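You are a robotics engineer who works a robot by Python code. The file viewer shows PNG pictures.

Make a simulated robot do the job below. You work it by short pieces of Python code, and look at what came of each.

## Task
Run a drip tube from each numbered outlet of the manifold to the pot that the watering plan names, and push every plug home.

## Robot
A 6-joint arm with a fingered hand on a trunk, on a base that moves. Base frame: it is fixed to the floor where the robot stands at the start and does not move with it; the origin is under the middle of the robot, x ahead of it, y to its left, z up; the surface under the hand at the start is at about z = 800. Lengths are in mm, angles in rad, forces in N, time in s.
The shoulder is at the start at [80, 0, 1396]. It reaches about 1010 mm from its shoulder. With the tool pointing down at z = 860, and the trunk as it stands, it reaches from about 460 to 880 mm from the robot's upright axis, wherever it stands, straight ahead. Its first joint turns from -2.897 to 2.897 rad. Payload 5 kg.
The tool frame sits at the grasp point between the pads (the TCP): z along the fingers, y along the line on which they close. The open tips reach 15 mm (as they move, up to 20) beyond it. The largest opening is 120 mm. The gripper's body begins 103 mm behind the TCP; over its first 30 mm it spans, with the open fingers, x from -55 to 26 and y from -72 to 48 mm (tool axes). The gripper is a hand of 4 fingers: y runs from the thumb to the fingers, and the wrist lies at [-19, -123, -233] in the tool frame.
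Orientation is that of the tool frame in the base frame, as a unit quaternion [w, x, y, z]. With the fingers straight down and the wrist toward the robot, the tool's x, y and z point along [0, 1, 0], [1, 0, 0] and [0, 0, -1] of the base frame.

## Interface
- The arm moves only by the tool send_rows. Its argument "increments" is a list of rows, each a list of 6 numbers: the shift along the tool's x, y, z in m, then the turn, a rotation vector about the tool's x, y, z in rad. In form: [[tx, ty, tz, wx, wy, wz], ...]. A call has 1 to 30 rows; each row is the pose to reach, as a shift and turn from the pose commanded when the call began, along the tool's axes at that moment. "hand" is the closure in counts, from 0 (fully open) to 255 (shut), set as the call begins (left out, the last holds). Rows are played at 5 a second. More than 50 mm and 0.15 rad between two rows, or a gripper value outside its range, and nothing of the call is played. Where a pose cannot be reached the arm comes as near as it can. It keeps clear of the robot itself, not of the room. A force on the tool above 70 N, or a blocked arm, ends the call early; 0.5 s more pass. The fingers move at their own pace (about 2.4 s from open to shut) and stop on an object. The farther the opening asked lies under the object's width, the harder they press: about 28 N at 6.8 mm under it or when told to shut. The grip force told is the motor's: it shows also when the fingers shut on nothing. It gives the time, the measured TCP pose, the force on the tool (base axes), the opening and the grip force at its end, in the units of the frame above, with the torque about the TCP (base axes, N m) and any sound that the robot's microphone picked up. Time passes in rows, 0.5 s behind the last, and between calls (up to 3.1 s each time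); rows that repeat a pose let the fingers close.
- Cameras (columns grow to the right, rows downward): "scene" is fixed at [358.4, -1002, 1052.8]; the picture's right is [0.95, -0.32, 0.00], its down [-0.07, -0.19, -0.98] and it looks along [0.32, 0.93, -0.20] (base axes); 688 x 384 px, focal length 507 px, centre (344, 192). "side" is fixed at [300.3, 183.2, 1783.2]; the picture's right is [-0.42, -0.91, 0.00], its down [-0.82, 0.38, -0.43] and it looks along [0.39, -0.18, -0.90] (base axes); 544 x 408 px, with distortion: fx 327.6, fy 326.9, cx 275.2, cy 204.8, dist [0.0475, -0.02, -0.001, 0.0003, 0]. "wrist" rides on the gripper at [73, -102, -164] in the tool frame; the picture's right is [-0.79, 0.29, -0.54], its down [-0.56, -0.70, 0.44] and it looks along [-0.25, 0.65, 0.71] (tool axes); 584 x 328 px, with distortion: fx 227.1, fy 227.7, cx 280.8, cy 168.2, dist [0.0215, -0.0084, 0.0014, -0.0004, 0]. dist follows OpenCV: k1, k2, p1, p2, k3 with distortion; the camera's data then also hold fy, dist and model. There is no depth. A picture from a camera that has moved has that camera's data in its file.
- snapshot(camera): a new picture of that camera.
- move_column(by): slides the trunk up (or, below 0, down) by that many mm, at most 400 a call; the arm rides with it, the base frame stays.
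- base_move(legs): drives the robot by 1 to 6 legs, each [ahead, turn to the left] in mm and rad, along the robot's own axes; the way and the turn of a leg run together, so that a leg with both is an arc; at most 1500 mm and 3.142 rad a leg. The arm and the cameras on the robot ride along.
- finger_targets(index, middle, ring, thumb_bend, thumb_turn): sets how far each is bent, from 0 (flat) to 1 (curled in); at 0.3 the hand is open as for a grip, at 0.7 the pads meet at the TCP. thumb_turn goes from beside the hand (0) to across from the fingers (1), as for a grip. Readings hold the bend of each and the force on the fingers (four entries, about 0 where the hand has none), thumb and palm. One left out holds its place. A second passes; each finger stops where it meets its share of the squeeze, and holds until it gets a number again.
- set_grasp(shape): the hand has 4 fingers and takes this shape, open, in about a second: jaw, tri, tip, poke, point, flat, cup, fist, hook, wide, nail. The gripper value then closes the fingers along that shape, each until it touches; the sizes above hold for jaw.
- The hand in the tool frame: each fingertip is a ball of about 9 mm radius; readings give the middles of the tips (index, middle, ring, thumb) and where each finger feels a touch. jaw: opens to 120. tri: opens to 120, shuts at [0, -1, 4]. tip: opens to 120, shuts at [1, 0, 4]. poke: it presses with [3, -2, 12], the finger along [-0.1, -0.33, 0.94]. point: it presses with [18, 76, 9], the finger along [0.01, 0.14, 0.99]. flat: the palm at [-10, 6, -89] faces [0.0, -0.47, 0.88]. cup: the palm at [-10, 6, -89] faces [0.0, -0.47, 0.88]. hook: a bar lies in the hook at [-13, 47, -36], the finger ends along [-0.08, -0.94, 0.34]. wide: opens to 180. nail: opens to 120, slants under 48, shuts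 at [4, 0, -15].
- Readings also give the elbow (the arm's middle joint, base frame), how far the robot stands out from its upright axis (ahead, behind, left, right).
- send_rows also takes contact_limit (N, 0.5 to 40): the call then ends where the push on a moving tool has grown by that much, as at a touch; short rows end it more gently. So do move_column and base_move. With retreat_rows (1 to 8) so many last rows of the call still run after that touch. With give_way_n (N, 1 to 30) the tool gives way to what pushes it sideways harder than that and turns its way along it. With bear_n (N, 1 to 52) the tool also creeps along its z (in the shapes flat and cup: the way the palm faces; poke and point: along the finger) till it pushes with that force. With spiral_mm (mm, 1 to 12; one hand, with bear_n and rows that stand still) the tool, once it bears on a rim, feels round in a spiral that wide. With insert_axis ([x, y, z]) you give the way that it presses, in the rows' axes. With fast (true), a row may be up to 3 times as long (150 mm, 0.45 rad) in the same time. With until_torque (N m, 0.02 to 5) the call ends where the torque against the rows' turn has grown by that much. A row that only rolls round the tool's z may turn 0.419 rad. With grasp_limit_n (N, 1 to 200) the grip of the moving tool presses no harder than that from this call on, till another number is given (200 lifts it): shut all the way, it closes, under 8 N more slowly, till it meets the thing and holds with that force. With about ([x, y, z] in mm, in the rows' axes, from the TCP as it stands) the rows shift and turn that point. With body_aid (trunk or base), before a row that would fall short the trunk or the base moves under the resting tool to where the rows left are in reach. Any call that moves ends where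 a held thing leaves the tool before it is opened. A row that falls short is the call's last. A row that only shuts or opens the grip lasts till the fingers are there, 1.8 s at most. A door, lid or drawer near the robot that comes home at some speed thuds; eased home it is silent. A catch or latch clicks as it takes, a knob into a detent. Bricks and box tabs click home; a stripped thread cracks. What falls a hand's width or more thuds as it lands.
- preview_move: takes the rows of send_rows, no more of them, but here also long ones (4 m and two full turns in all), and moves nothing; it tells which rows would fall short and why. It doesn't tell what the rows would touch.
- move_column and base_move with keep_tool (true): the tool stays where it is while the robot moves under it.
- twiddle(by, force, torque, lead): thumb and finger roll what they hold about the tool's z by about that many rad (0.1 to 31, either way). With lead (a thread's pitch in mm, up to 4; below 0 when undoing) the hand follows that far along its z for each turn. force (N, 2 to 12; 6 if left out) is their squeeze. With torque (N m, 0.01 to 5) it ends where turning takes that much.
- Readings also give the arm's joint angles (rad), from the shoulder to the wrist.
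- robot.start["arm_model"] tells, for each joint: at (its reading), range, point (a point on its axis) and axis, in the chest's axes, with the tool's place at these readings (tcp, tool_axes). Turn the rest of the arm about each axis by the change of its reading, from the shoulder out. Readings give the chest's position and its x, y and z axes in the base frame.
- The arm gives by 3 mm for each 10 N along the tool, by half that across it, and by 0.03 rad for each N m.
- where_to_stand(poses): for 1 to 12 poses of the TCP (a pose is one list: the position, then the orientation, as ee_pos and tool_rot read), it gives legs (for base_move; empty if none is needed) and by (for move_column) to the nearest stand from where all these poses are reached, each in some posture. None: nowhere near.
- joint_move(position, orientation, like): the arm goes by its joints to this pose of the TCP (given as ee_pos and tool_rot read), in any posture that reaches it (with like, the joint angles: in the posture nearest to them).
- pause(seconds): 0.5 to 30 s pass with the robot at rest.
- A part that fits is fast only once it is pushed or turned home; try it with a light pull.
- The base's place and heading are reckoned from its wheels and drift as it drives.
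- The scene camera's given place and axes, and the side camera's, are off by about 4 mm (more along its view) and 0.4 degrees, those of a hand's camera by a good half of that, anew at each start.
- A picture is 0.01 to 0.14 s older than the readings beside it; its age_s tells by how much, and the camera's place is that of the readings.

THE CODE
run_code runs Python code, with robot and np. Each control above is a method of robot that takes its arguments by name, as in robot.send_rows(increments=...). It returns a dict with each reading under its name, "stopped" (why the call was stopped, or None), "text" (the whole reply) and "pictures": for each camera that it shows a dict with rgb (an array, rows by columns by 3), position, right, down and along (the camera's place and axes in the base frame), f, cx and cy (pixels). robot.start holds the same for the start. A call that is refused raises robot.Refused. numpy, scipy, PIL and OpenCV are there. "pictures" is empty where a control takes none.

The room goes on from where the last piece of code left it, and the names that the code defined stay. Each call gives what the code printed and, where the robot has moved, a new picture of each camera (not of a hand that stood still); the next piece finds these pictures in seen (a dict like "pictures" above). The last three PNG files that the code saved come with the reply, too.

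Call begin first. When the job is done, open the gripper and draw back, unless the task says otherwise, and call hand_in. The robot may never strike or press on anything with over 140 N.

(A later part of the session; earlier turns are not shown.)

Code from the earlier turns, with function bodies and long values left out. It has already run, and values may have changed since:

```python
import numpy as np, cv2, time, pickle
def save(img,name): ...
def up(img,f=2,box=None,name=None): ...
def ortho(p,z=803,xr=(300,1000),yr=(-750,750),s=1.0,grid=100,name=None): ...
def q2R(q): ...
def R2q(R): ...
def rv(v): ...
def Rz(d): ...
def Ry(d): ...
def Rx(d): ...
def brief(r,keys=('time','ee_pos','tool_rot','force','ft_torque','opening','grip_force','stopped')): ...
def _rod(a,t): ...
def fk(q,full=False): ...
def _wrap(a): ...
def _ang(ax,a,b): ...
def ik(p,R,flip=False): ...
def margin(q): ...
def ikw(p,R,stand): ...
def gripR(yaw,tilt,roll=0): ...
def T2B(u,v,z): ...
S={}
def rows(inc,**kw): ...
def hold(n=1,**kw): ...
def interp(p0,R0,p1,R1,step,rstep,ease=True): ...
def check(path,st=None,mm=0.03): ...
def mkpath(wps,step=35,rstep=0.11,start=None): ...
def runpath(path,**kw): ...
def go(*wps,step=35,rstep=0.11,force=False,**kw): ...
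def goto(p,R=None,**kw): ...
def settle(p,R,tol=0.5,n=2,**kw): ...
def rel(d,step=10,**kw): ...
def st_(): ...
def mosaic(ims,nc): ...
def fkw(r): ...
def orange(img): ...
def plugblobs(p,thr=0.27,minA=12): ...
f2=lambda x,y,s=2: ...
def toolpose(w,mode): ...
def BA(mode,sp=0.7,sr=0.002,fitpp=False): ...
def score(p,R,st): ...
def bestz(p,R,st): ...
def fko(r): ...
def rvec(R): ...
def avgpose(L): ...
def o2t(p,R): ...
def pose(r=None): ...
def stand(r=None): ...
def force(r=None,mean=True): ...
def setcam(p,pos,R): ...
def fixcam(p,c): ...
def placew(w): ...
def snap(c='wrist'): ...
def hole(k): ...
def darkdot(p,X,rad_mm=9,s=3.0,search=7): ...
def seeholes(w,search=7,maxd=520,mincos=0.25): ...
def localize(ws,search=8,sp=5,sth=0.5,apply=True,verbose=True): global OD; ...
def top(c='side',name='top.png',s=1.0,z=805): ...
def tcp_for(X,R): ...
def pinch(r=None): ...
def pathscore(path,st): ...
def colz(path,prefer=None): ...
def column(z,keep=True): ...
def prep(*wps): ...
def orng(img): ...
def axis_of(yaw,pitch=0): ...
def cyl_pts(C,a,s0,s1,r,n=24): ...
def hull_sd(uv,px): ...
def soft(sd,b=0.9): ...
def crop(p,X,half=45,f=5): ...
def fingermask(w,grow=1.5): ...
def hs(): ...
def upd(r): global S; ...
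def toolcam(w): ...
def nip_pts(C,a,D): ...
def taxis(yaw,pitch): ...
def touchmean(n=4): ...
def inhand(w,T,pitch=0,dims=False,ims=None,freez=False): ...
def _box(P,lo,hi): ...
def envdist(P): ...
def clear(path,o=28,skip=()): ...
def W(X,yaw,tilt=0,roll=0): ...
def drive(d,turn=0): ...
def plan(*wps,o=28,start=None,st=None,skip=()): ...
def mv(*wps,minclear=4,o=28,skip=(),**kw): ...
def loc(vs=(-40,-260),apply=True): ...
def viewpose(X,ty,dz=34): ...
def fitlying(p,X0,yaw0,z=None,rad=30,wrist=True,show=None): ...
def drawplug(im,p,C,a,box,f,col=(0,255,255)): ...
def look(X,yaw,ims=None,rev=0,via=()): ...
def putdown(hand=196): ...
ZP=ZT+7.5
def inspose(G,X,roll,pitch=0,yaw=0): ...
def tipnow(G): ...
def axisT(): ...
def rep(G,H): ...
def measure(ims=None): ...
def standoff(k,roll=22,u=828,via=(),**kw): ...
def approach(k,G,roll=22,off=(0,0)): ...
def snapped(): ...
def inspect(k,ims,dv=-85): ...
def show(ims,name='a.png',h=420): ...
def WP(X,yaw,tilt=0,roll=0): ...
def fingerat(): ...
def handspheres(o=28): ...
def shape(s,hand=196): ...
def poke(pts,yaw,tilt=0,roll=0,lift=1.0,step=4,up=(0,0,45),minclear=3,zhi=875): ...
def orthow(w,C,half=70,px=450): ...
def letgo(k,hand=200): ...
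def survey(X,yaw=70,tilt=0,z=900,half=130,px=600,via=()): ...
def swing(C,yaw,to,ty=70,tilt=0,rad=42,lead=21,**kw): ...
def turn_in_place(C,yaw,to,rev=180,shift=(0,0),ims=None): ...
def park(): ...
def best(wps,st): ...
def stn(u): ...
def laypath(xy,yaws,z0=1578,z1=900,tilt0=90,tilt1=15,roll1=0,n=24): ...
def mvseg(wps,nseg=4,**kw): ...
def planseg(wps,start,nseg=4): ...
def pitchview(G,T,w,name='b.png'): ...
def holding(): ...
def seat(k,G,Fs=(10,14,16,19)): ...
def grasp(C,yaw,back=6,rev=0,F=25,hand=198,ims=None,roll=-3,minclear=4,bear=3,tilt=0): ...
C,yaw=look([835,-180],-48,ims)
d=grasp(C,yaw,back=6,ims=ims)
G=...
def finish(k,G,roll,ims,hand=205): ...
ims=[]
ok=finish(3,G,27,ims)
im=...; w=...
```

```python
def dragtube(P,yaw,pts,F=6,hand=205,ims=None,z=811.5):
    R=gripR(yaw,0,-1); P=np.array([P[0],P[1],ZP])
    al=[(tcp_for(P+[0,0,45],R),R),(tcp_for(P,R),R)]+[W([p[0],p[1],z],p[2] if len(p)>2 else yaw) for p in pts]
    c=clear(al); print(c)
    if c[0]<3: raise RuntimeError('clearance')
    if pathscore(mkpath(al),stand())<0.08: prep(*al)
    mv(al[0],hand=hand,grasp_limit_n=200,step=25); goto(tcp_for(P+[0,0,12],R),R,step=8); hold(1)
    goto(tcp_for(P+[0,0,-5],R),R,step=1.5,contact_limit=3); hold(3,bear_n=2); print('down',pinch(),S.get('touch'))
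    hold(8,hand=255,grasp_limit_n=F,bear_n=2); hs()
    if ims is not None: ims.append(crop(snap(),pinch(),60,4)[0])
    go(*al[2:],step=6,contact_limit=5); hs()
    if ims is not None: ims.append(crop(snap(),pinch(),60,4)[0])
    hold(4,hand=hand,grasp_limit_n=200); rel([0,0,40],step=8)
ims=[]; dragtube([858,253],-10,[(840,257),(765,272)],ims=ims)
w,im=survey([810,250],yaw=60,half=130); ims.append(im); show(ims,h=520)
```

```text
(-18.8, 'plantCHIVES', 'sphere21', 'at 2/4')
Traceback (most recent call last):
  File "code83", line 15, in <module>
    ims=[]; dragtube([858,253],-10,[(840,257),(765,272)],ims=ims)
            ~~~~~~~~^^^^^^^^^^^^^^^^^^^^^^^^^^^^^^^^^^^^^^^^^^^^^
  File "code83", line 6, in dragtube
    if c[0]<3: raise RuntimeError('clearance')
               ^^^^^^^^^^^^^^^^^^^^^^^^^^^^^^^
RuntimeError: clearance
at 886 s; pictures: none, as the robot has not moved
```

```python
ims=[]; dragtube([830,263],-6,[(815,265),(742,276)],ims=ims)
w,im=survey([810,250],yaw=60,half=130); ims.append(im); show(ims,h=520)
```

```text
(16.9, 'potCHIVES', 'sphere21', 'at 2/4')
Traceback (most recent call last):
  File "code84", line 2, in <module>
    ims=[]; dragtube([830,263],-6,[(815,265),(742,276)],ims=ims)
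            ~~~~~~~~^^^^^^^^^^^^^^^^^^^^^^^^^^^^^^^^^^^^^^^^^^^^
  File "code83", line 8, in dragtube
    mv(al[0],hand=hand,grasp_limit_n=200,step=25); goto(tcp_for(P+[0,0,12],R),R,step=8); hold(1)
                                                   ~~~~^^^^^^^^^^^^^^^^^^^^^^^^^^^^^^^^
RuntimeError: path: reach D=751 at [827.31 262.19 817.63]
at 891 s; pictures: scene, wrist, side
```

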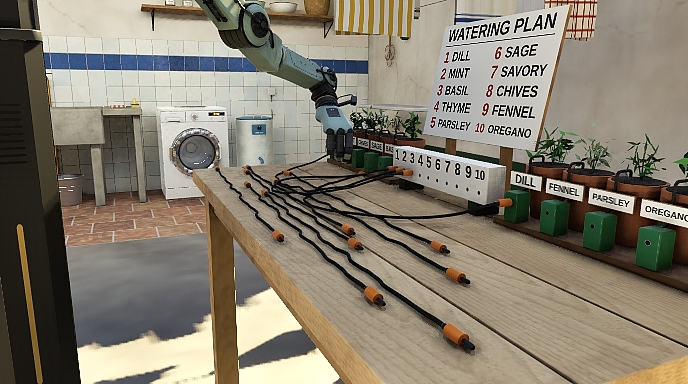

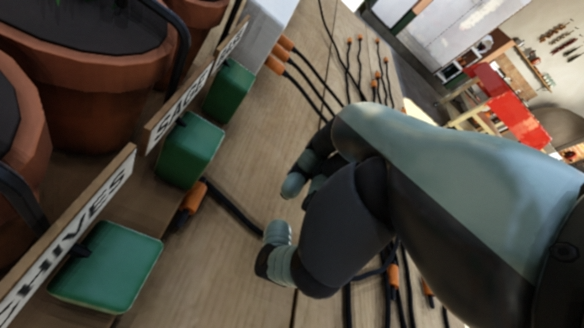

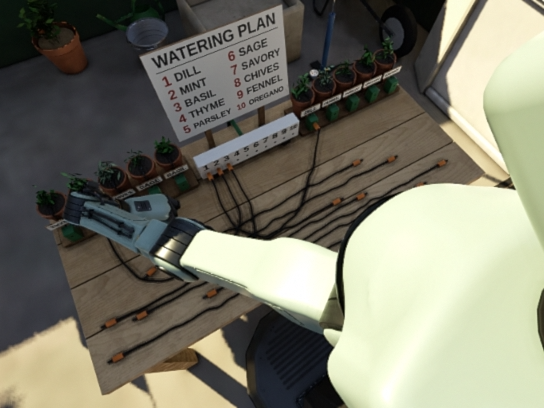

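```python
def dragtube(P,yaw,pts,F=6,hand=205,ims=None,z=811.5):
    R=gripR(yaw,0,-1); P=np.array([P[0],P[1],ZP])
    al=[(tcp_for(P+[0,0,45],R),R),(tcp_for(P,R),R)]+[W([p[0],p[1],z],p[2] if len(p)>2 else yaw) for p in pts]
    c=clear(al); print(c)
    if c[0]<3: raise RuntimeError('clearance')
    mv(al[0],hand=hand,grasp_limit_n=200,step=25)
    if pathscore(mkpath(al),stand())<0.1: prep(*al)
    goto(tcp_for(P+[0,0,12],R),R,step=8); hold(1)
    goto(tcp_for(P+[0,0,-5],R),R,step=1.5,contact_limit=3); hold(3,bear_n=2); print('down',pinch(),S.get('touch'))
    hold(8,hand=255,grasp_limit_n=F,bear_n=2); hs()
    if ims is not None: ims.append(crop(snap(),pinch(),60,4)[0])
    go(*al[2:],step=6,contact_limit=5); hs()
    if ims is not None: ims.append(crop(snap(),pinch(),60,4)[0])
    hold(4,hand=hand,grasp_limit_n=200); rel([0,0,40],step=8)
ims=[]; dragtube([830,263],-6,[(815,265),(742,276)],ims=ims)
w,im=survey([810,250],yaw=60,half=130); ims.append(im); show(ims,h=520)
```

```text
(16.9, 'potCHIVES', 'sphere21', 'at 2/4')
Traceback (most recent call last):
  File "code85", line 16, in <module>
    ims=[]; dragtube([830,263],-6,[(815,265),(742,276)],ims=ims)
            ~~~~~~~~^^^^^^^^^^^^^^^^^^^^^^^^^^^^^^^^^^^^^^^^^^^^
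  File "code85", line 10, in dragtube
    goto(tcp_for(P+[0,0,-5],R),R,step=1.5,contact_limit=3); hold(3,bear_n=2); print('down',pinch(),S.get('touch'))
    ~~~~^^^^^^^^^^^^^^^^^^^^^^^^^^^^^^^^^^^^^^^^^^^^^^^^^^
RuntimeError: path: reach D=750 at [827.29 262.5  792.86]
at 894 s; pictures: scene, wrist, side
```

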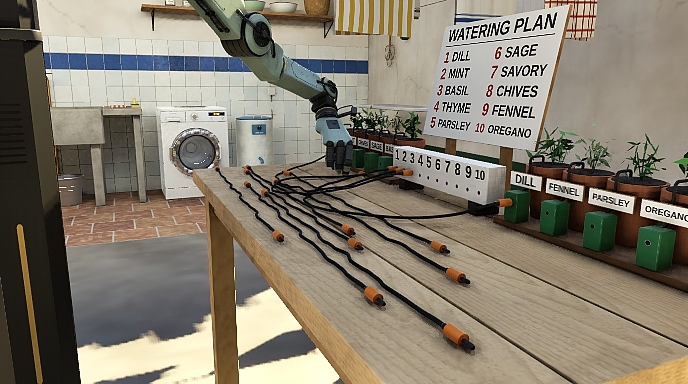

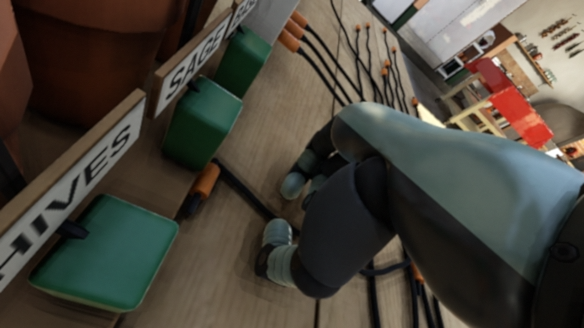

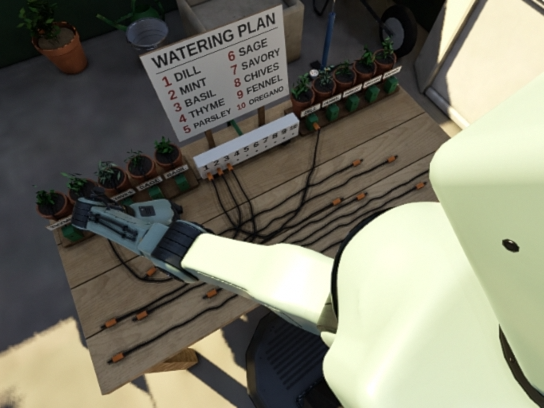

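```python
def score(p,R,st):
    q,D=ikw(p,R,st)
    if q is None: return -1
    _,_,P,_=fk(q,True); ez=P[2][2]+st[3]
    return min(margin(q),abs(q[4])-0.2,(742-D)/60,(ez-915)/150,(q[1]+0.1))
column(stand()[3]-40)
R=gripR(-6,0,-1); P=np.array([830,263,ZP]); ims=[]
goto(tcp_for(P+[0,0,-5],R),R,step=1.5,contact_limit=3); hold(3,bear_n=2); print('down',pinch(),S.get('touch'))
hold(8,hand=255,grasp_limit_n=6,bear_n=2); hs(); ims.append(crop(snap(),pinch(),60,4)[0])
go(W([815,265,811.5],-5),W([745,276,811.5],6),step=6,contact_limit=5); hs(); ims.append(crop(snap(),pinch(),60,4)[0])
hold(4,hand=205,grasp_limit_n=200); rel([0,0,40],step=8)
w,im=survey([810,250],yaw=60,half=130); ims.append(im); show(ims,h=520)
```

```text
>> stopped in row 9: the force on the tool changed by as much as was asked 
down [830.45 263.33 809.74] [[8.4, 15.9, -6.1], None, None, [2.6, -22.0, -5.4]]
pinch [829.92 262.69 811.1 ] F [-0.18 -0.39  2.47] open 0.0 grip 6.0 tips [5.2, 7.1, -14.6] [3.5, -12.0, -15.6] ff [2.2, 0.1] touch [[10.5, 0.8, -5.3], None, None, None]
Traceback (most recent call last):
  File "code86", line 11, in <module>
    go(W([815,265,811.5],-5),W([745,276,811.5],6),step=6,contact_limit=5); hs(); ims.append(crop(snap(),pinch(),60,4)[0])
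    ~~^^^^^^^^^^^^^^^^^^^^^^^^^^^^^^^^^^^^^^^^^^^^^^^^^^^^^^^^^^^^^^^^^^^
RuntimeError: path: limit q=[-0.56  0.5   1.12 -0.56 -1.98  2.07] at [765.37 271.71 796.  ]
at 901 s; pictures: scene, wrist, side
```

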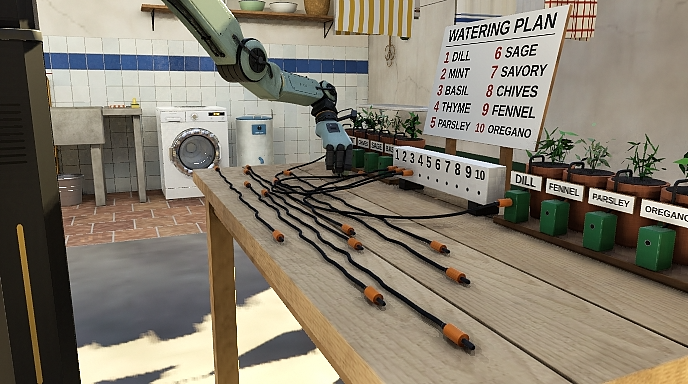

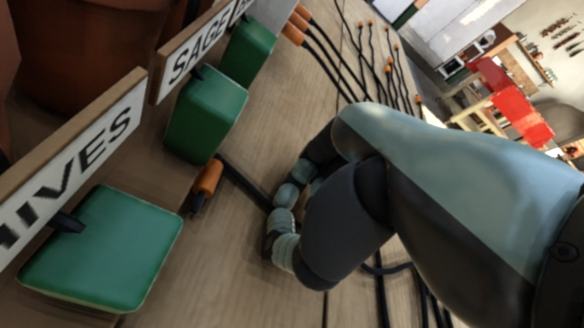

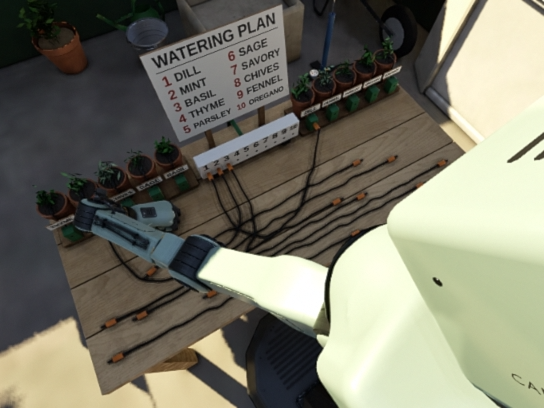

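```python
z=pinch()[2]; ims=[]
go(W([800,267,z],8),step=5,bear_n=3); hs(); ims.append(orthow(snap(),[850,260],70))
go(W([760,273,z],22),step=5,bear_n=3); hs(); ims.append(orthow(snap(),[830,260],90))
show(ims)
```

```text
pinch [800.21 266.9  810.69] F [ 1.08 -0.3   2.9 ] open 0.0 grip 6.1 tips [5.7, 5.7, -14.2] [3.5, -12.0, -15.6] ff [2.8, 0.1] touch [[10.7, 1.2, -5.5], None, None, None]
pinch [760.89 272.93 810.66] F [ 1.17 -0.4   2.8 ] open 0.0 grip 6.3 tips [5.7, 5.7, -14.2] [3.5, -12.0, -15.6] ff [2.8, 0.0] touch [[9.9, 1.4, -5.5], None, None, None]
at 906 s; pictures: scene, wrist, side, a.png
```

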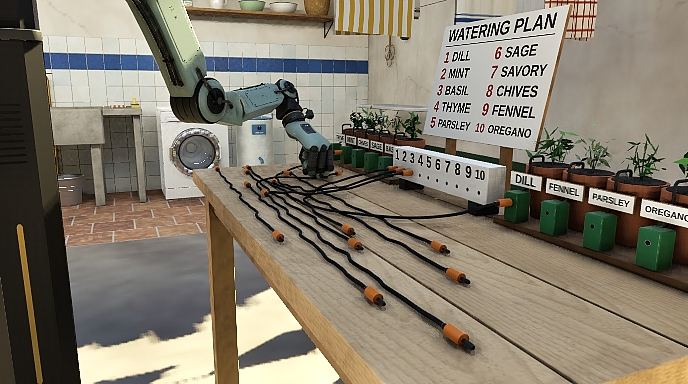

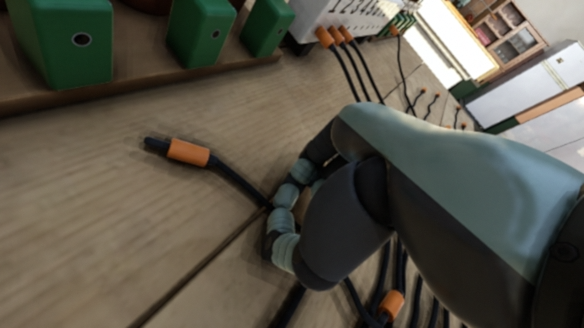

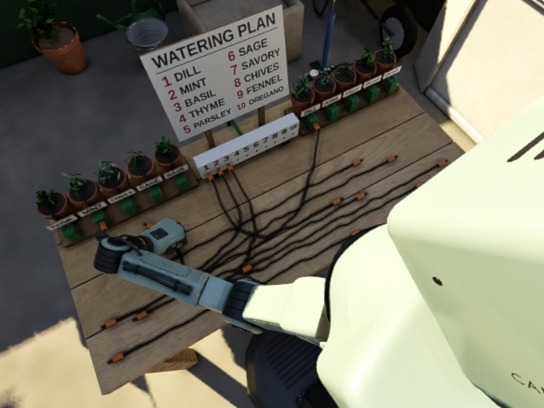

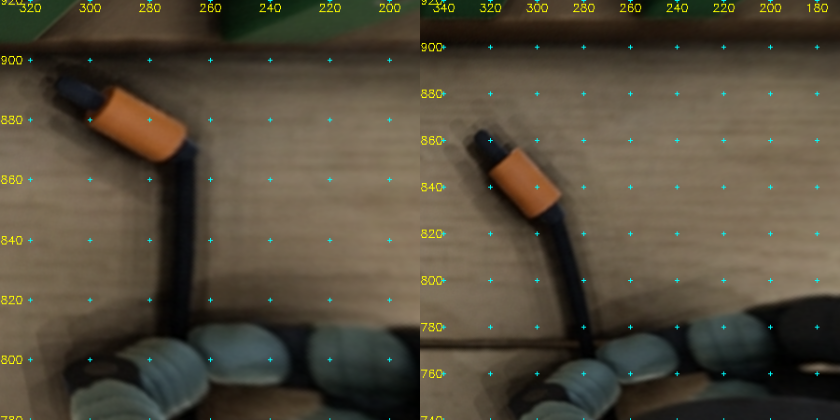

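```python
go(W([733,277,z],26),step=5,bear_n=3); hs()
rel([0,0,6],step=1.5); rel([0,0,34],step=8); shape('nail'); ims=[]
w,im=survey([830,300],yaw=60,half=110); ims.append(im)
C,yaw,e=fitlying(w,[830,310],35,show=ims,rad=70); print(C,yaw,e); show(ims)
```

```text
pinch [732.52 277.69 810.71] F [1.25 0.49 2.8 ] open 0.0 grip 5.8 tips [5.7, 5.7, -14.2] [3.5, -12.0, -15.6] ff [2.3, 0.1] touch [[10.9, 1.2, -5.5], None, None, None]
[805.8  369.68 807.5 ] 46.235468011593156 0.10926441818201739
at 916 s; pictures: scene, wrist, side, a.png
```

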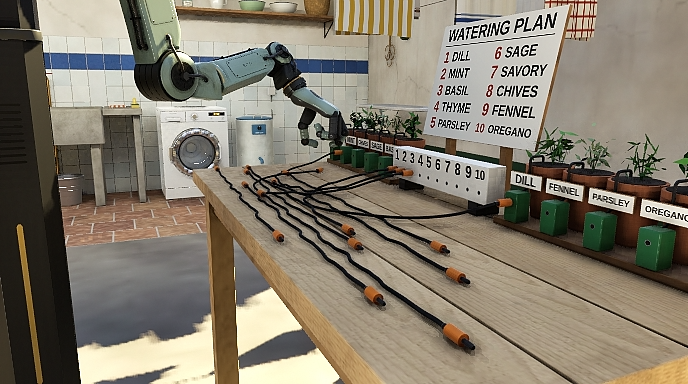

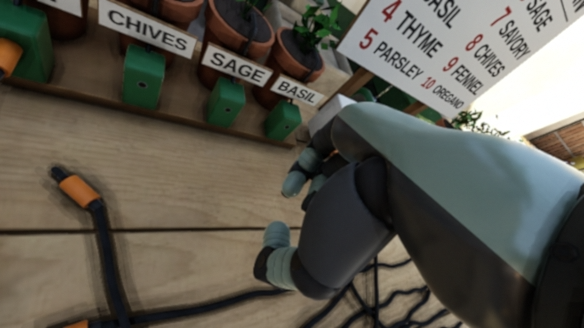

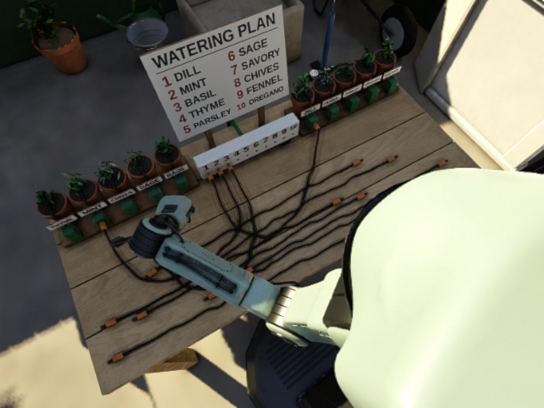

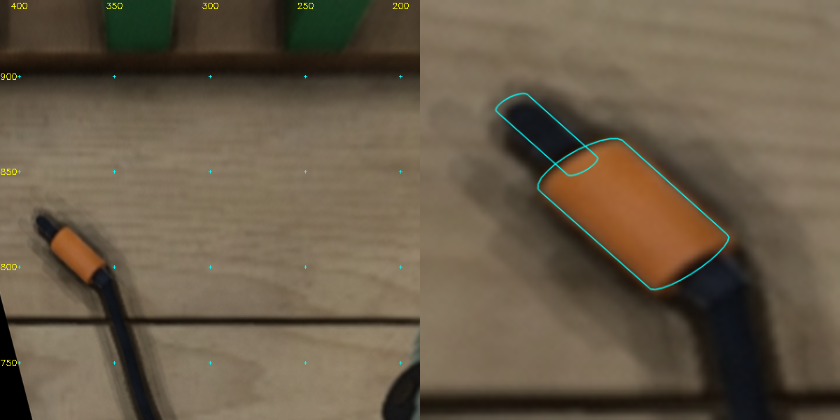

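```python
ims=[]; localize([w]); C,yaw=look(C,yaw,ims)
d=grasp(C,yaw,back=6,ims=ims,roll=-1)
if d<-13:
    standoff('BASIL',roll=13,via=[W([800,355,860],40),W([805,260,880],15,0,5)]); G=measure(ims)
    print(clear([inspose(G,hole('BASIL')+[17,0,0],13)],o=10))
show(ims)
```

```text
localize [['BASIL', 'SAGE', 'CHIVES']] d [-0.3  -0.22  0.1 ] sd [0.92 2.06 0.17] cost 0.7
plug [802.98 369.32 807.5 ] yaw 47.4 fit 0.13
   >> stopped in row 10: the force on the tool changed by as much as was asked 
down at [798.4  365.73 809.23] off [-0.52  0.83  1.73] touch [[7.6, 17.3, -5.7], None, None, [3.6, -24.1, -6.1]]
shut 809.0 [[5.5, 4.3, -14.6], None, None, [3.2, -9.8, -13.1]]
held: touch [  5.03   5.1  -13.83   3.    -8.53 -15.2 ] open 6.0 grip 25.6 tips [6.0, 12.2, -15.0] [2.1, -15.5, -17.8]
touch [  4.71  -1.05 -13.99] fit [ 4.25 -0.99 -4.37] tip [ 37.87  -3.52 -12.79] rms 0.68
(4.0, 'manifold', 'sphere9', 'at 1/1')
at 935 s; pictures: scene, wrist, side, a.png
```

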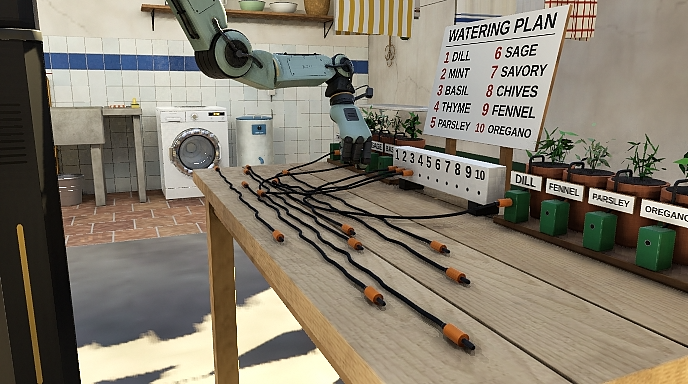

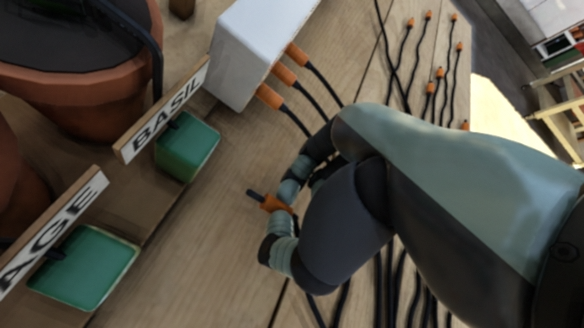

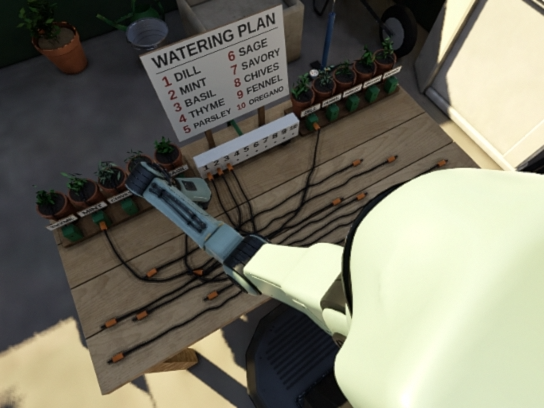

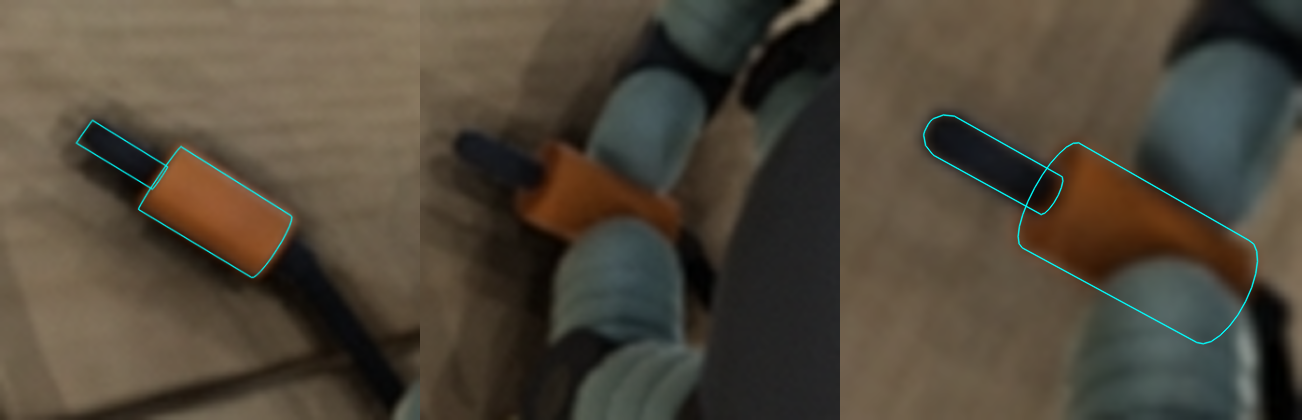

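```python
ims=[]; ok=finish('BASIL',G,13,ims)
if ok:
    show(ims); drive(-85); mv(W([700,0,1000],60)); park(); _=top(s=1.2)
```

```text
clear at home (4.5, 'manifold', 'sphere9', 'at 1/1')
   >> stopped in row 9: the force on the tool changed by as much as was asked 
aim [-5.38  0.43 -0.26] contact [ 0.11 -1.5  -0.23]
t 941.2 tip [ 0.46 -1.66 -0.55] F [-3.9   0.49 -0.22] Tq [ 0.01 -0.03 -0.05] touch [[4.6, 4.8, -11.7], None, None, [3.7, -7.3, -14.7]]
   >> stopped in row 5: it sank and bears again, or is held from two sides ['the tool went since the first touch: [12.5, 1.6, 0.5]']
t 948.5 tip [11.74 -1.07  1.32] F [-4.48 -0.32  0.23] Tq [-0.01 -0.09  0.05] touch [[3.2, 4.3, -12.3], None, None, [3.0, -8.5, -14.1]]
t 949.6 tip [11.2  -0.61  0.81] F [-7.89  0.03  1.47] Tq [-0.01 -0.15 -0.03] touch [[2.2, 4.1, -11.8], None, None, [3.4, -8.0, -14.5]]
   >>  ['heard: snap']
t 950.9 tip [16.07 -1.07  1.28] F [-9.98  0.23  1.26] Tq [ 0.   -0.2  -0.01] touch [[2.7, 4.4, -12.2], None, None, [1.8, -8.0, -14.2]]
SEATED
stand [ 127.59   15.82    0.11 1450.7 ] pinch [786.94  76.93 894.23]
at 968 s; pictures: scene, wrist, side, a.png, top.png
```

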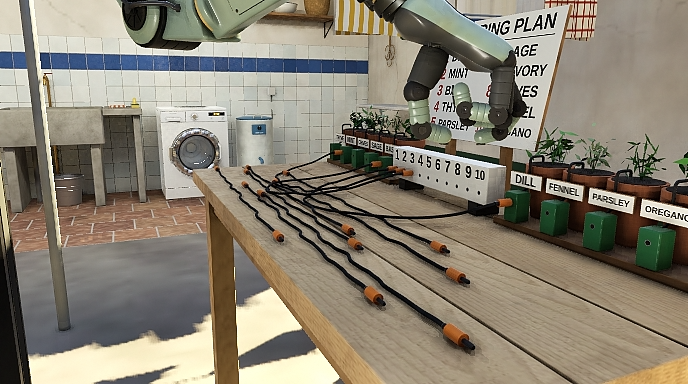

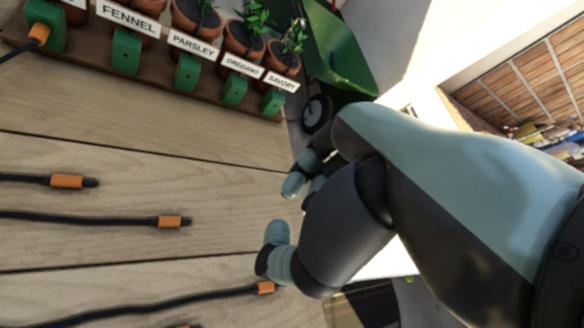

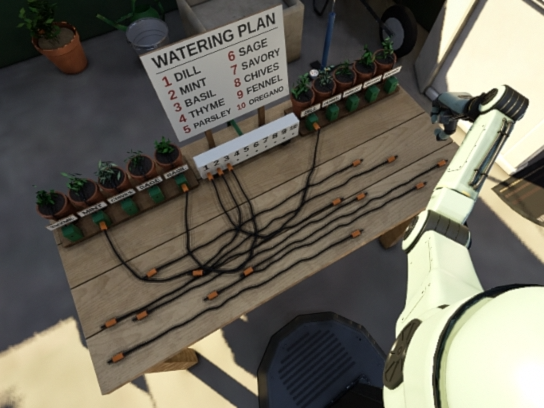

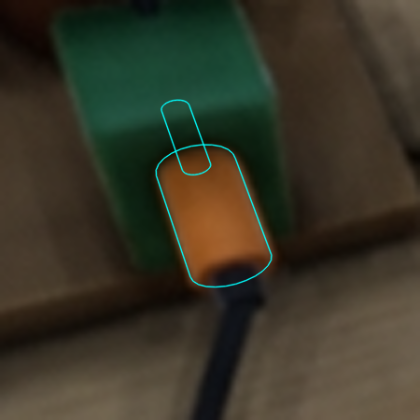

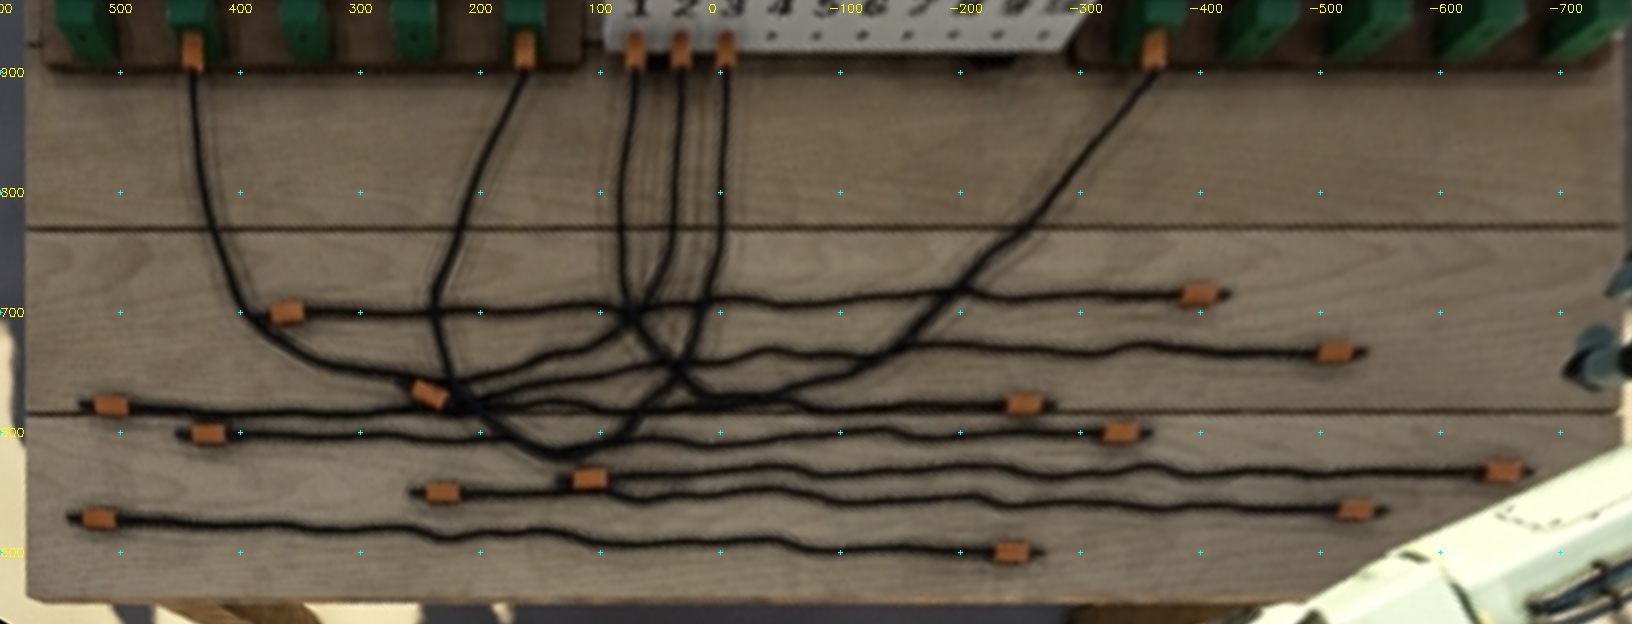

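```python
def stn(u,v=None,h=0.112): return (u,16+(u-127)*0.112 if v is None else v,h)
for u in (200,240,280):
    print(u,'DL',best([W([700,354,808],90),W([700,354,860],90)],stn(u)),'THYME',[ (r,best([W([820,515,853],0,0,r),W([885,515,853],0,0,r),W([850,515,880],0,0,r)],stn(u))) for r in(20,30,40)])
print([clear([W([883,515,853],0,0,r)],o=10) for r in (20,30,40)])
def beststand(wps,us=range(60,381,40),vs=range(-260,141,50),hs_=(-0.6,0,0.6),top=4):
    out=[]
    for u in us:
        for v in vs:
            for h in hs_:
                zs=np.arange(1200,1551,50.); s=[pathscore(wps,(u,v,h,z)) for z in zs]; i=int(np.argmax(s)); out.append((round(s[i],2),u,v,h,zs[i]))
    return sorted(out,reverse=True)[:top]
for nm,(a,b,y) in dict(D=(720,-160,-90),E=(665,-512,-90),H=(566,-652,-90),I=(535,-530,-90)).items():
    print(nm,[tuple(float(x) for x in o) for o in beststand([W([a,b,808],y),W([a,b,850],y)],hs_=(0,))])
```

```text
200 DL 1350/0.22 THYME [(20, '1150/-1.00'), (30, '1150/-1.00'), (40, '1225/0.05')]
240 DL 1350/0.15 THYME [(20, '1150/-1.00'), (30, '1250/0.01'), (40, '1325/0.20')]
280 DL 1350/0.08 THYME [(20, '1275/-0.06'), (30, '1350/0.15'), (40, '1400/0.27')]
[(7.0, 'blockMINT', 'sphere9', 'at 1/1'), (2.0, 'blockMINT', 'sphere9', 'at 1/1'), (1.3, 'blockMINT', 'sphere9', 'at 1/1')]
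D [(0.13, 340.0, 140.0, 0.0, 1550.0), (0.11, 300.0, 90.0, 0.0, 1550.0), (0.1, 380.0, 140.0, 0.0, 1550.0), (0.07, 260.0, -10.0, 0.0, 1550.0)]
E [(0.23, 380.0, -110.0, 0.0, 1550.0), (0.17, 380.0, -60.0, 0.0, 1500.0), (0.17, 340.0, -160.0, 0.0, 1550.0), (0.15, 380.0, -160.0, 0.0, 1550.0)]
H [(0.31, 380.0, -210.0, 0.0, 1550.0), (0.3, 340.0, -210.0, 0.0, 1550.0), (0.24, 380.0, -160.0, 0.0, 1500.0), (0.24, 380.0, -260.0, 0.0, 1550.0)]
I [(0.36, 380.0, -60.0, 0.0, 1550.0), (0.31, 380.0, -10.0, 0.0, 1500.0), (0.29, 380.0, -110.0, 0.0, 1550.0), (0.27, 380.0, 40.0, 0.0, 1450.0)]
at 968 s; pictures: none, as the robot has not moved
```

```python
def loc2(pts):
    ws=[]
    for u,v,y in pts:
        mv(W([u,v,900],y,15,0)); hold(2); ws.append(snap())
    return localize(ws)
mv(W([740,-150,960],60,10)); drive(123)
loc2([(785,-170,55),(785,230,65),(785,430,70)])
ims=[]; C,yaw=look([700,360],90,ims); ims.append(orthow(snap(),C+[0,10,0],80)); show(ims)
```

```text
stand [ 247.4    29.37    0.11 1449.7 ] pinch [ 739.34 -148.15  961.8 ]
localize [[4, 5, 6, 7, 8, 9], ['SAGE', 'CHIVES'], ['THYME']] d [-0.07  0.04 -0.13] sd [0.43 0.9  0.07] cost 0.4
plug [699.25 359.07 807.5 ] yaw 96.5 fit 0.11
at 986 s; pictures: scene, wrist, side, a.png
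```

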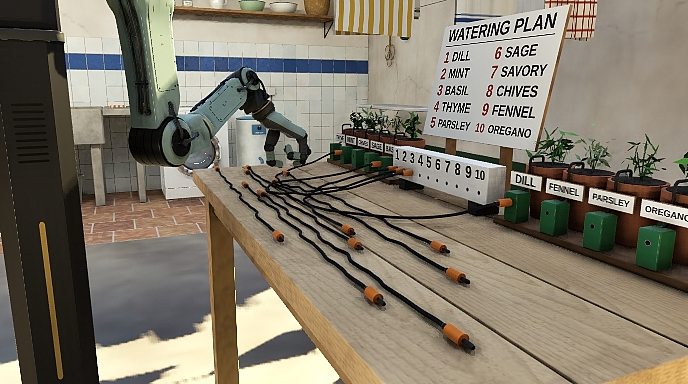

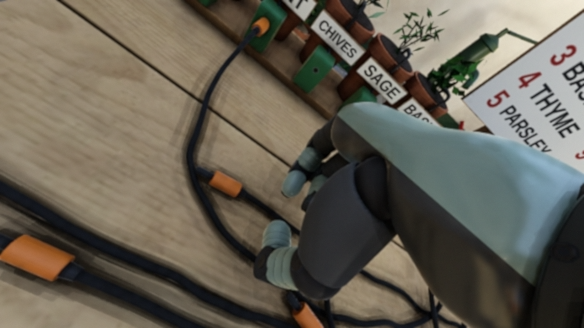

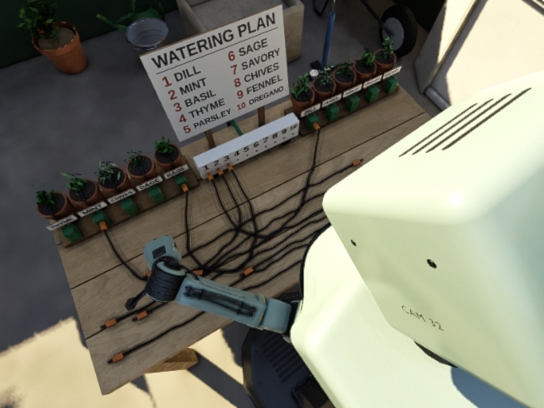

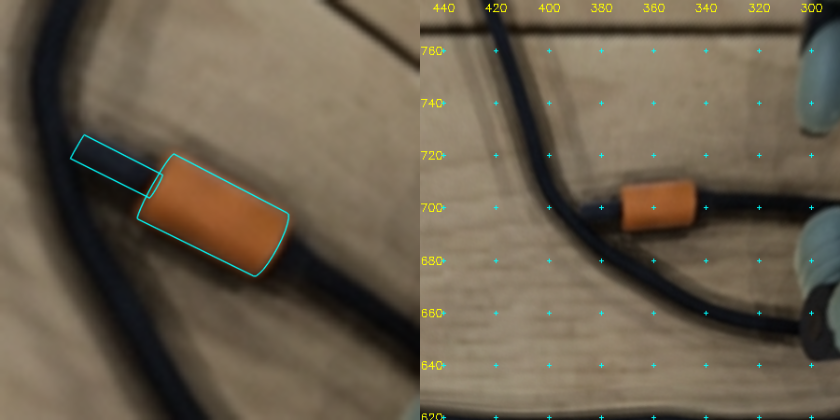

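```python
rel([0,0,25],step=10)
poke([(681,346),(728,346)],90,0,up=(-5,0,45)); shape('nail')
ims=[]; C,yaw=look([744,358],85,ims); ims.append(orthow(snap(),C+[0,10,0],80))
d=grasp(C,yaw,back=4,ims=ims,roll=-1); show(ims)
```

```text
>> stopped in row 9: the force on the tool changed by as much as was asked 
down [682.17 344.5  810.24] [[7.5, 4.8, 14.5], None, None, None]
end [726.8  345.48 812.6 ] [-0.39  0.13  0.3 ]
plug [744.54 355.39 807.5 ] yaw 74.3 fit 0.15
   >> stopped in row 10: the force on the tool changed by as much as was asked 
down at [743.87 351.12 810.03] off [ 0.41 -0.42  2.53] touch [[8.5, 16.5, -5.4], None, None, None]
shut 809.0 [[5.9, 6.6, -12.5], None, None, [2.8, -9.9, -15.4]]
held: touch [  3.87   4.8  -13.73   3.07  -8.3  -15.1 ] open 5.2 grip 24.8 tips [5.2, 10.0, -13.5] [1.5, -15.3, -16.1]
at 1016 s; pictures: scene, wrist, side, a.png
```

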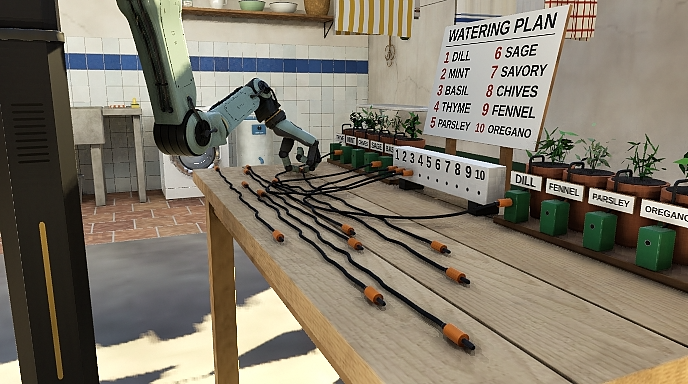

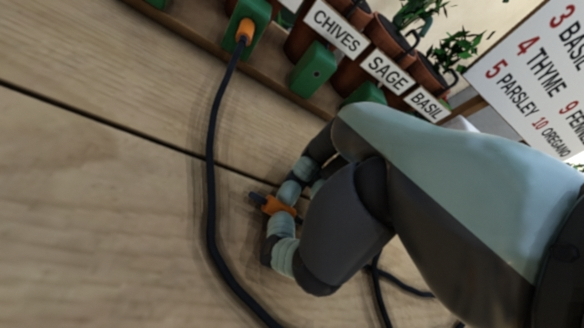

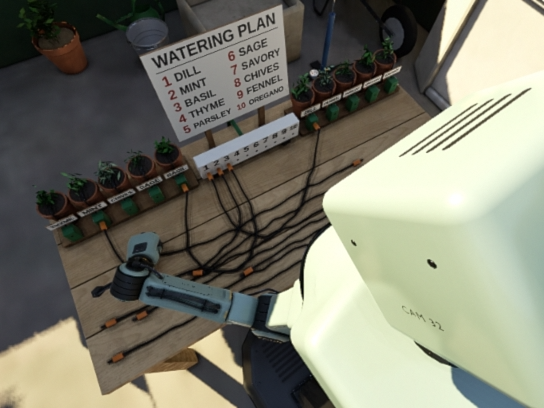

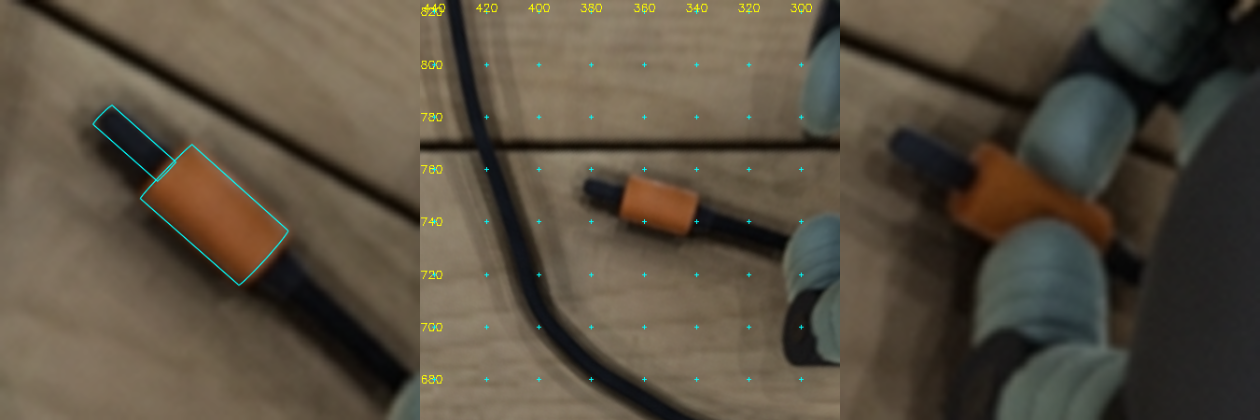

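```python
ims=[]
mv(W([745,375,850],78),W([735,480,860],82),step=18,o=14)
mv(W([725,615,860],80),step=20,contact_limit=5,o=14); hs()
standoff('THYME',roll=38,via=[W([750,570,875],40,0,15)]); G=measure(ims); show(ims)
print(clear([inspose(G,hole('THYME')+[17,0,0],38)],o=10),best([inspose(G,hole('THYME')+[x,0,0],38) for x in(-15,17)],stand()))
```

```text
pinch [723.5  616.5  857.54] F [ 0.81 -1.08  0.1 ] open 4.3 grip 25.5 tips [5.2, 10.0, -13.5] [3.0, -14.7, -16.0] ff [23.7, 23.2] touch [[4.8, 5.2, -12.9], None, None, [4.0, -9.2, -15.6]]
touch [  4.21  -2.17 -13.31] fit [ 2.67 -1.19 -3.23] tip [ 35.84  -2.97 -12.11] rms 0.95
(0.6, 'blockMINT', 'sphere9', 'at 1/1') 1300/0.20
at 1032 s; pictures: scene, wrist, side, a.png
```

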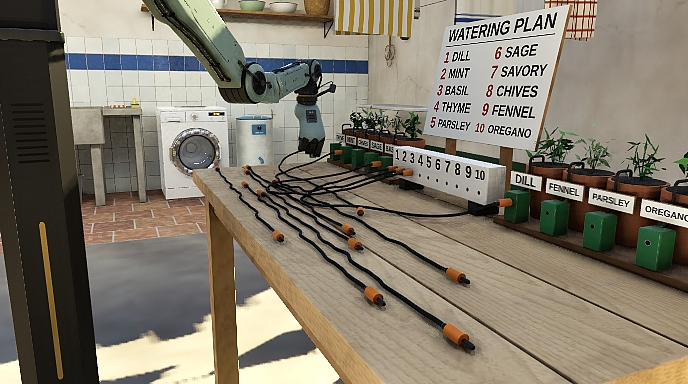

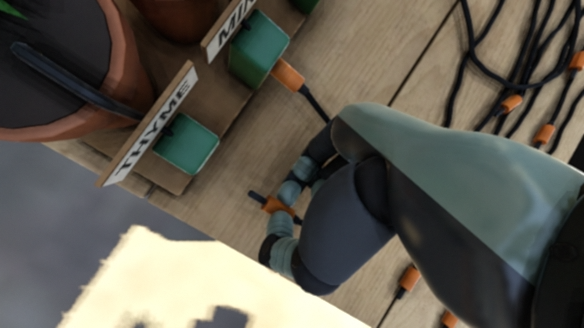

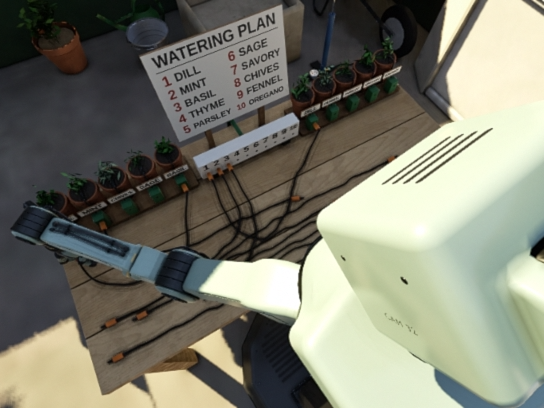

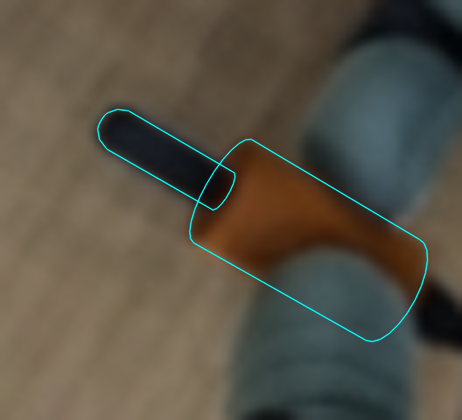

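```python
ims=[]; ok=finish('THYME',G,38,ims)
if ok:
    drive(-60); w,im=survey([710,-130],yaw=70,half=130,via=[W([770,200,950],60,10)]); ims.append(im); show(ims,h=520)
```

```text
clear at home (1.1, 'blockMINT', 'sphere9', 'at 1/1')
   >> stopped in row 6: the force on the tool changed by as much as was asked 
aim [-5.45 -1.15 -0.53] contact [-0.83 -0.04  0.53]
t 1039.5 tip [3.1  0.38 1.28] F [-2.16 -0.22 -0.28] Tq [-0.   -0.05 -0.02] touch [[5.0, 4.2, -13.4], None, None, [5.4, -8.6, -13.5]]
   >> stopped in row 5: it sank and bears again, or is held from two sides ['the tool went since the first touch: [6.9, -1.2, -0.9]']
t 1042.5 tip [10.55 -2.7  -0.13] F [-5.2  -1.2  -0.57] Tq [-0.04 -0.11  0.01] touch [[4.4, 3.8, -12.7], None, None, [3.1, -9.3, -13.2]]
t 1044.1 tip [11.84 -1.85 -0.78] F [-8.3  -1.44  0.21] Tq [-0.01 -0.13 -0.11] touch [[3.9, 4.2, -12.1], None, None, [2.3, -8.7, -12.9]]
   >>  ['heard: snap']
t 1045.4 tip [14.93 -2.73 -0.32] F [-11.03  -1.65   0.21] Tq [ 0.03 -0.14 -0.06] touch [[4.8, 4.3, -13.2], None, None, [2.7, -9.2, -12.5]]
SEATED
stand [ 187.58   22.35    0.11 1421.  ] pinch [788.63 432.94 896.04]
at 1064 s; pictures: scene, wrist, side, a.png
```

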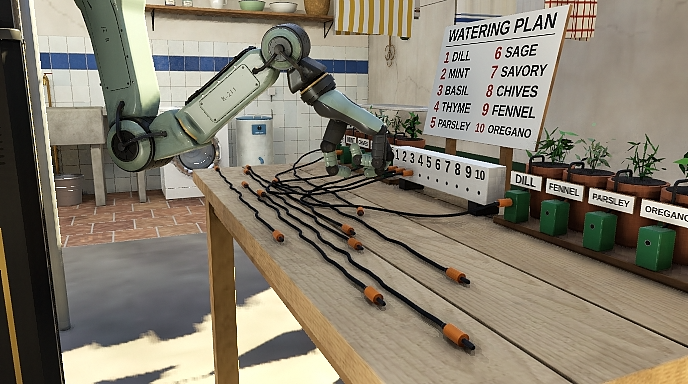

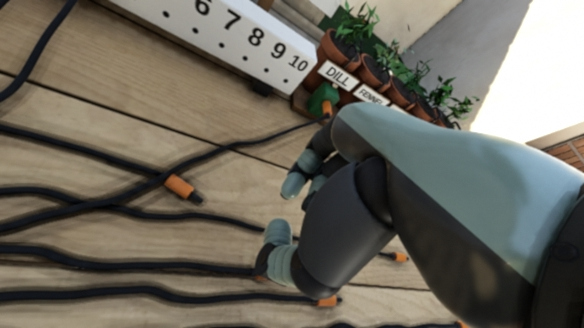

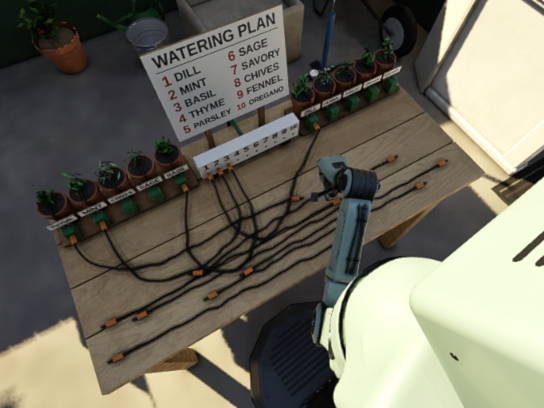

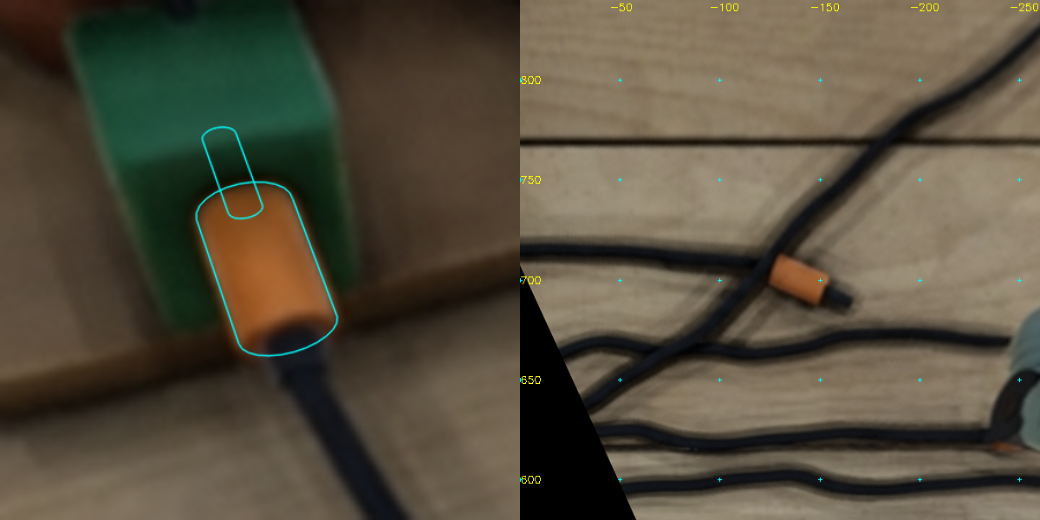

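```python
ims=[]
poke([(765,-135),(745,-200),(712,-285)],60,0,up=(5,6,50),zhi=885); shape('nail')
w,im=survey([710,-150],yaw=70,half=130); ims.append(im); show(ims,h=520)
```

```text
>> stopped in row 8: the force on the tool changed by as much as was asked 
down [ 765.1  -134.64  810.66] [[7.1, 5.2, 13.8], None, None, None]
end [ 709.83 -284.53  812.27] [0.43 0.36 0.7 ]
at 1089 s; pictures: scene, wrist, side, a.png
```

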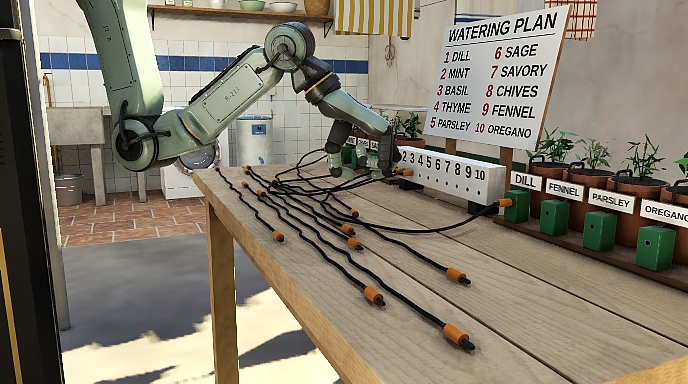

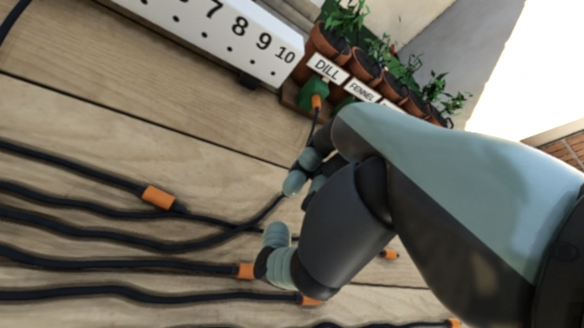

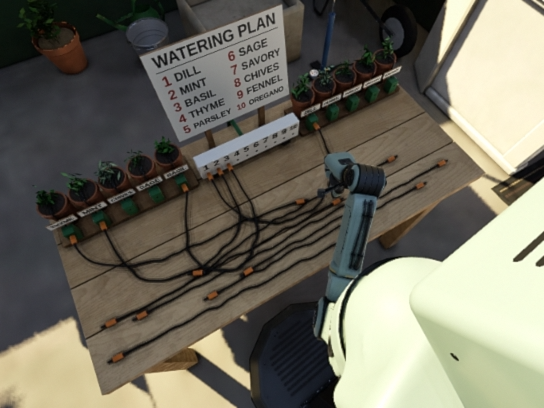

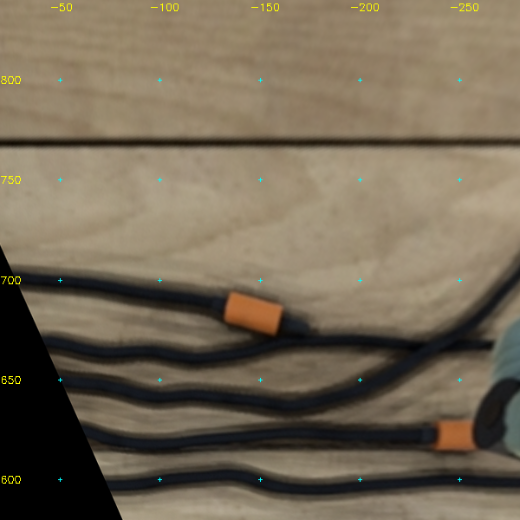

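```python
ims=[]
poke([(676,-104),(740,-108),(790,-95)],80,0,up=(-4,-5,50),zhi=885); shape('nail')
w,im=survey([780,-100],yaw=65,half=130); ims.append(im); localize([w])
print(fitlying(placew(w),[815,-125],-55,show=ims,rad=70)); show(ims,h=520)
```

```text
>> stopped in row 8: the force on the tool changed by as much as was asked 
down [ 676.4  -103.56  810.84] None
end [791.52 -95.5  811.53] [ 0.45 -0.54  0.1 ]
localize [[4, 5, 6, 7, 8, 9, 10]] d [ 0.51  0.11 -0.04] sd [0.76 1.93 0.15] cost 0.0
(array([ 794.52, -121.36,  807.5 ]), np.float64(23.528652577550588), 0.09734032914858659)
at 1112 s; pictures: scene, wrist, side, a.png
```

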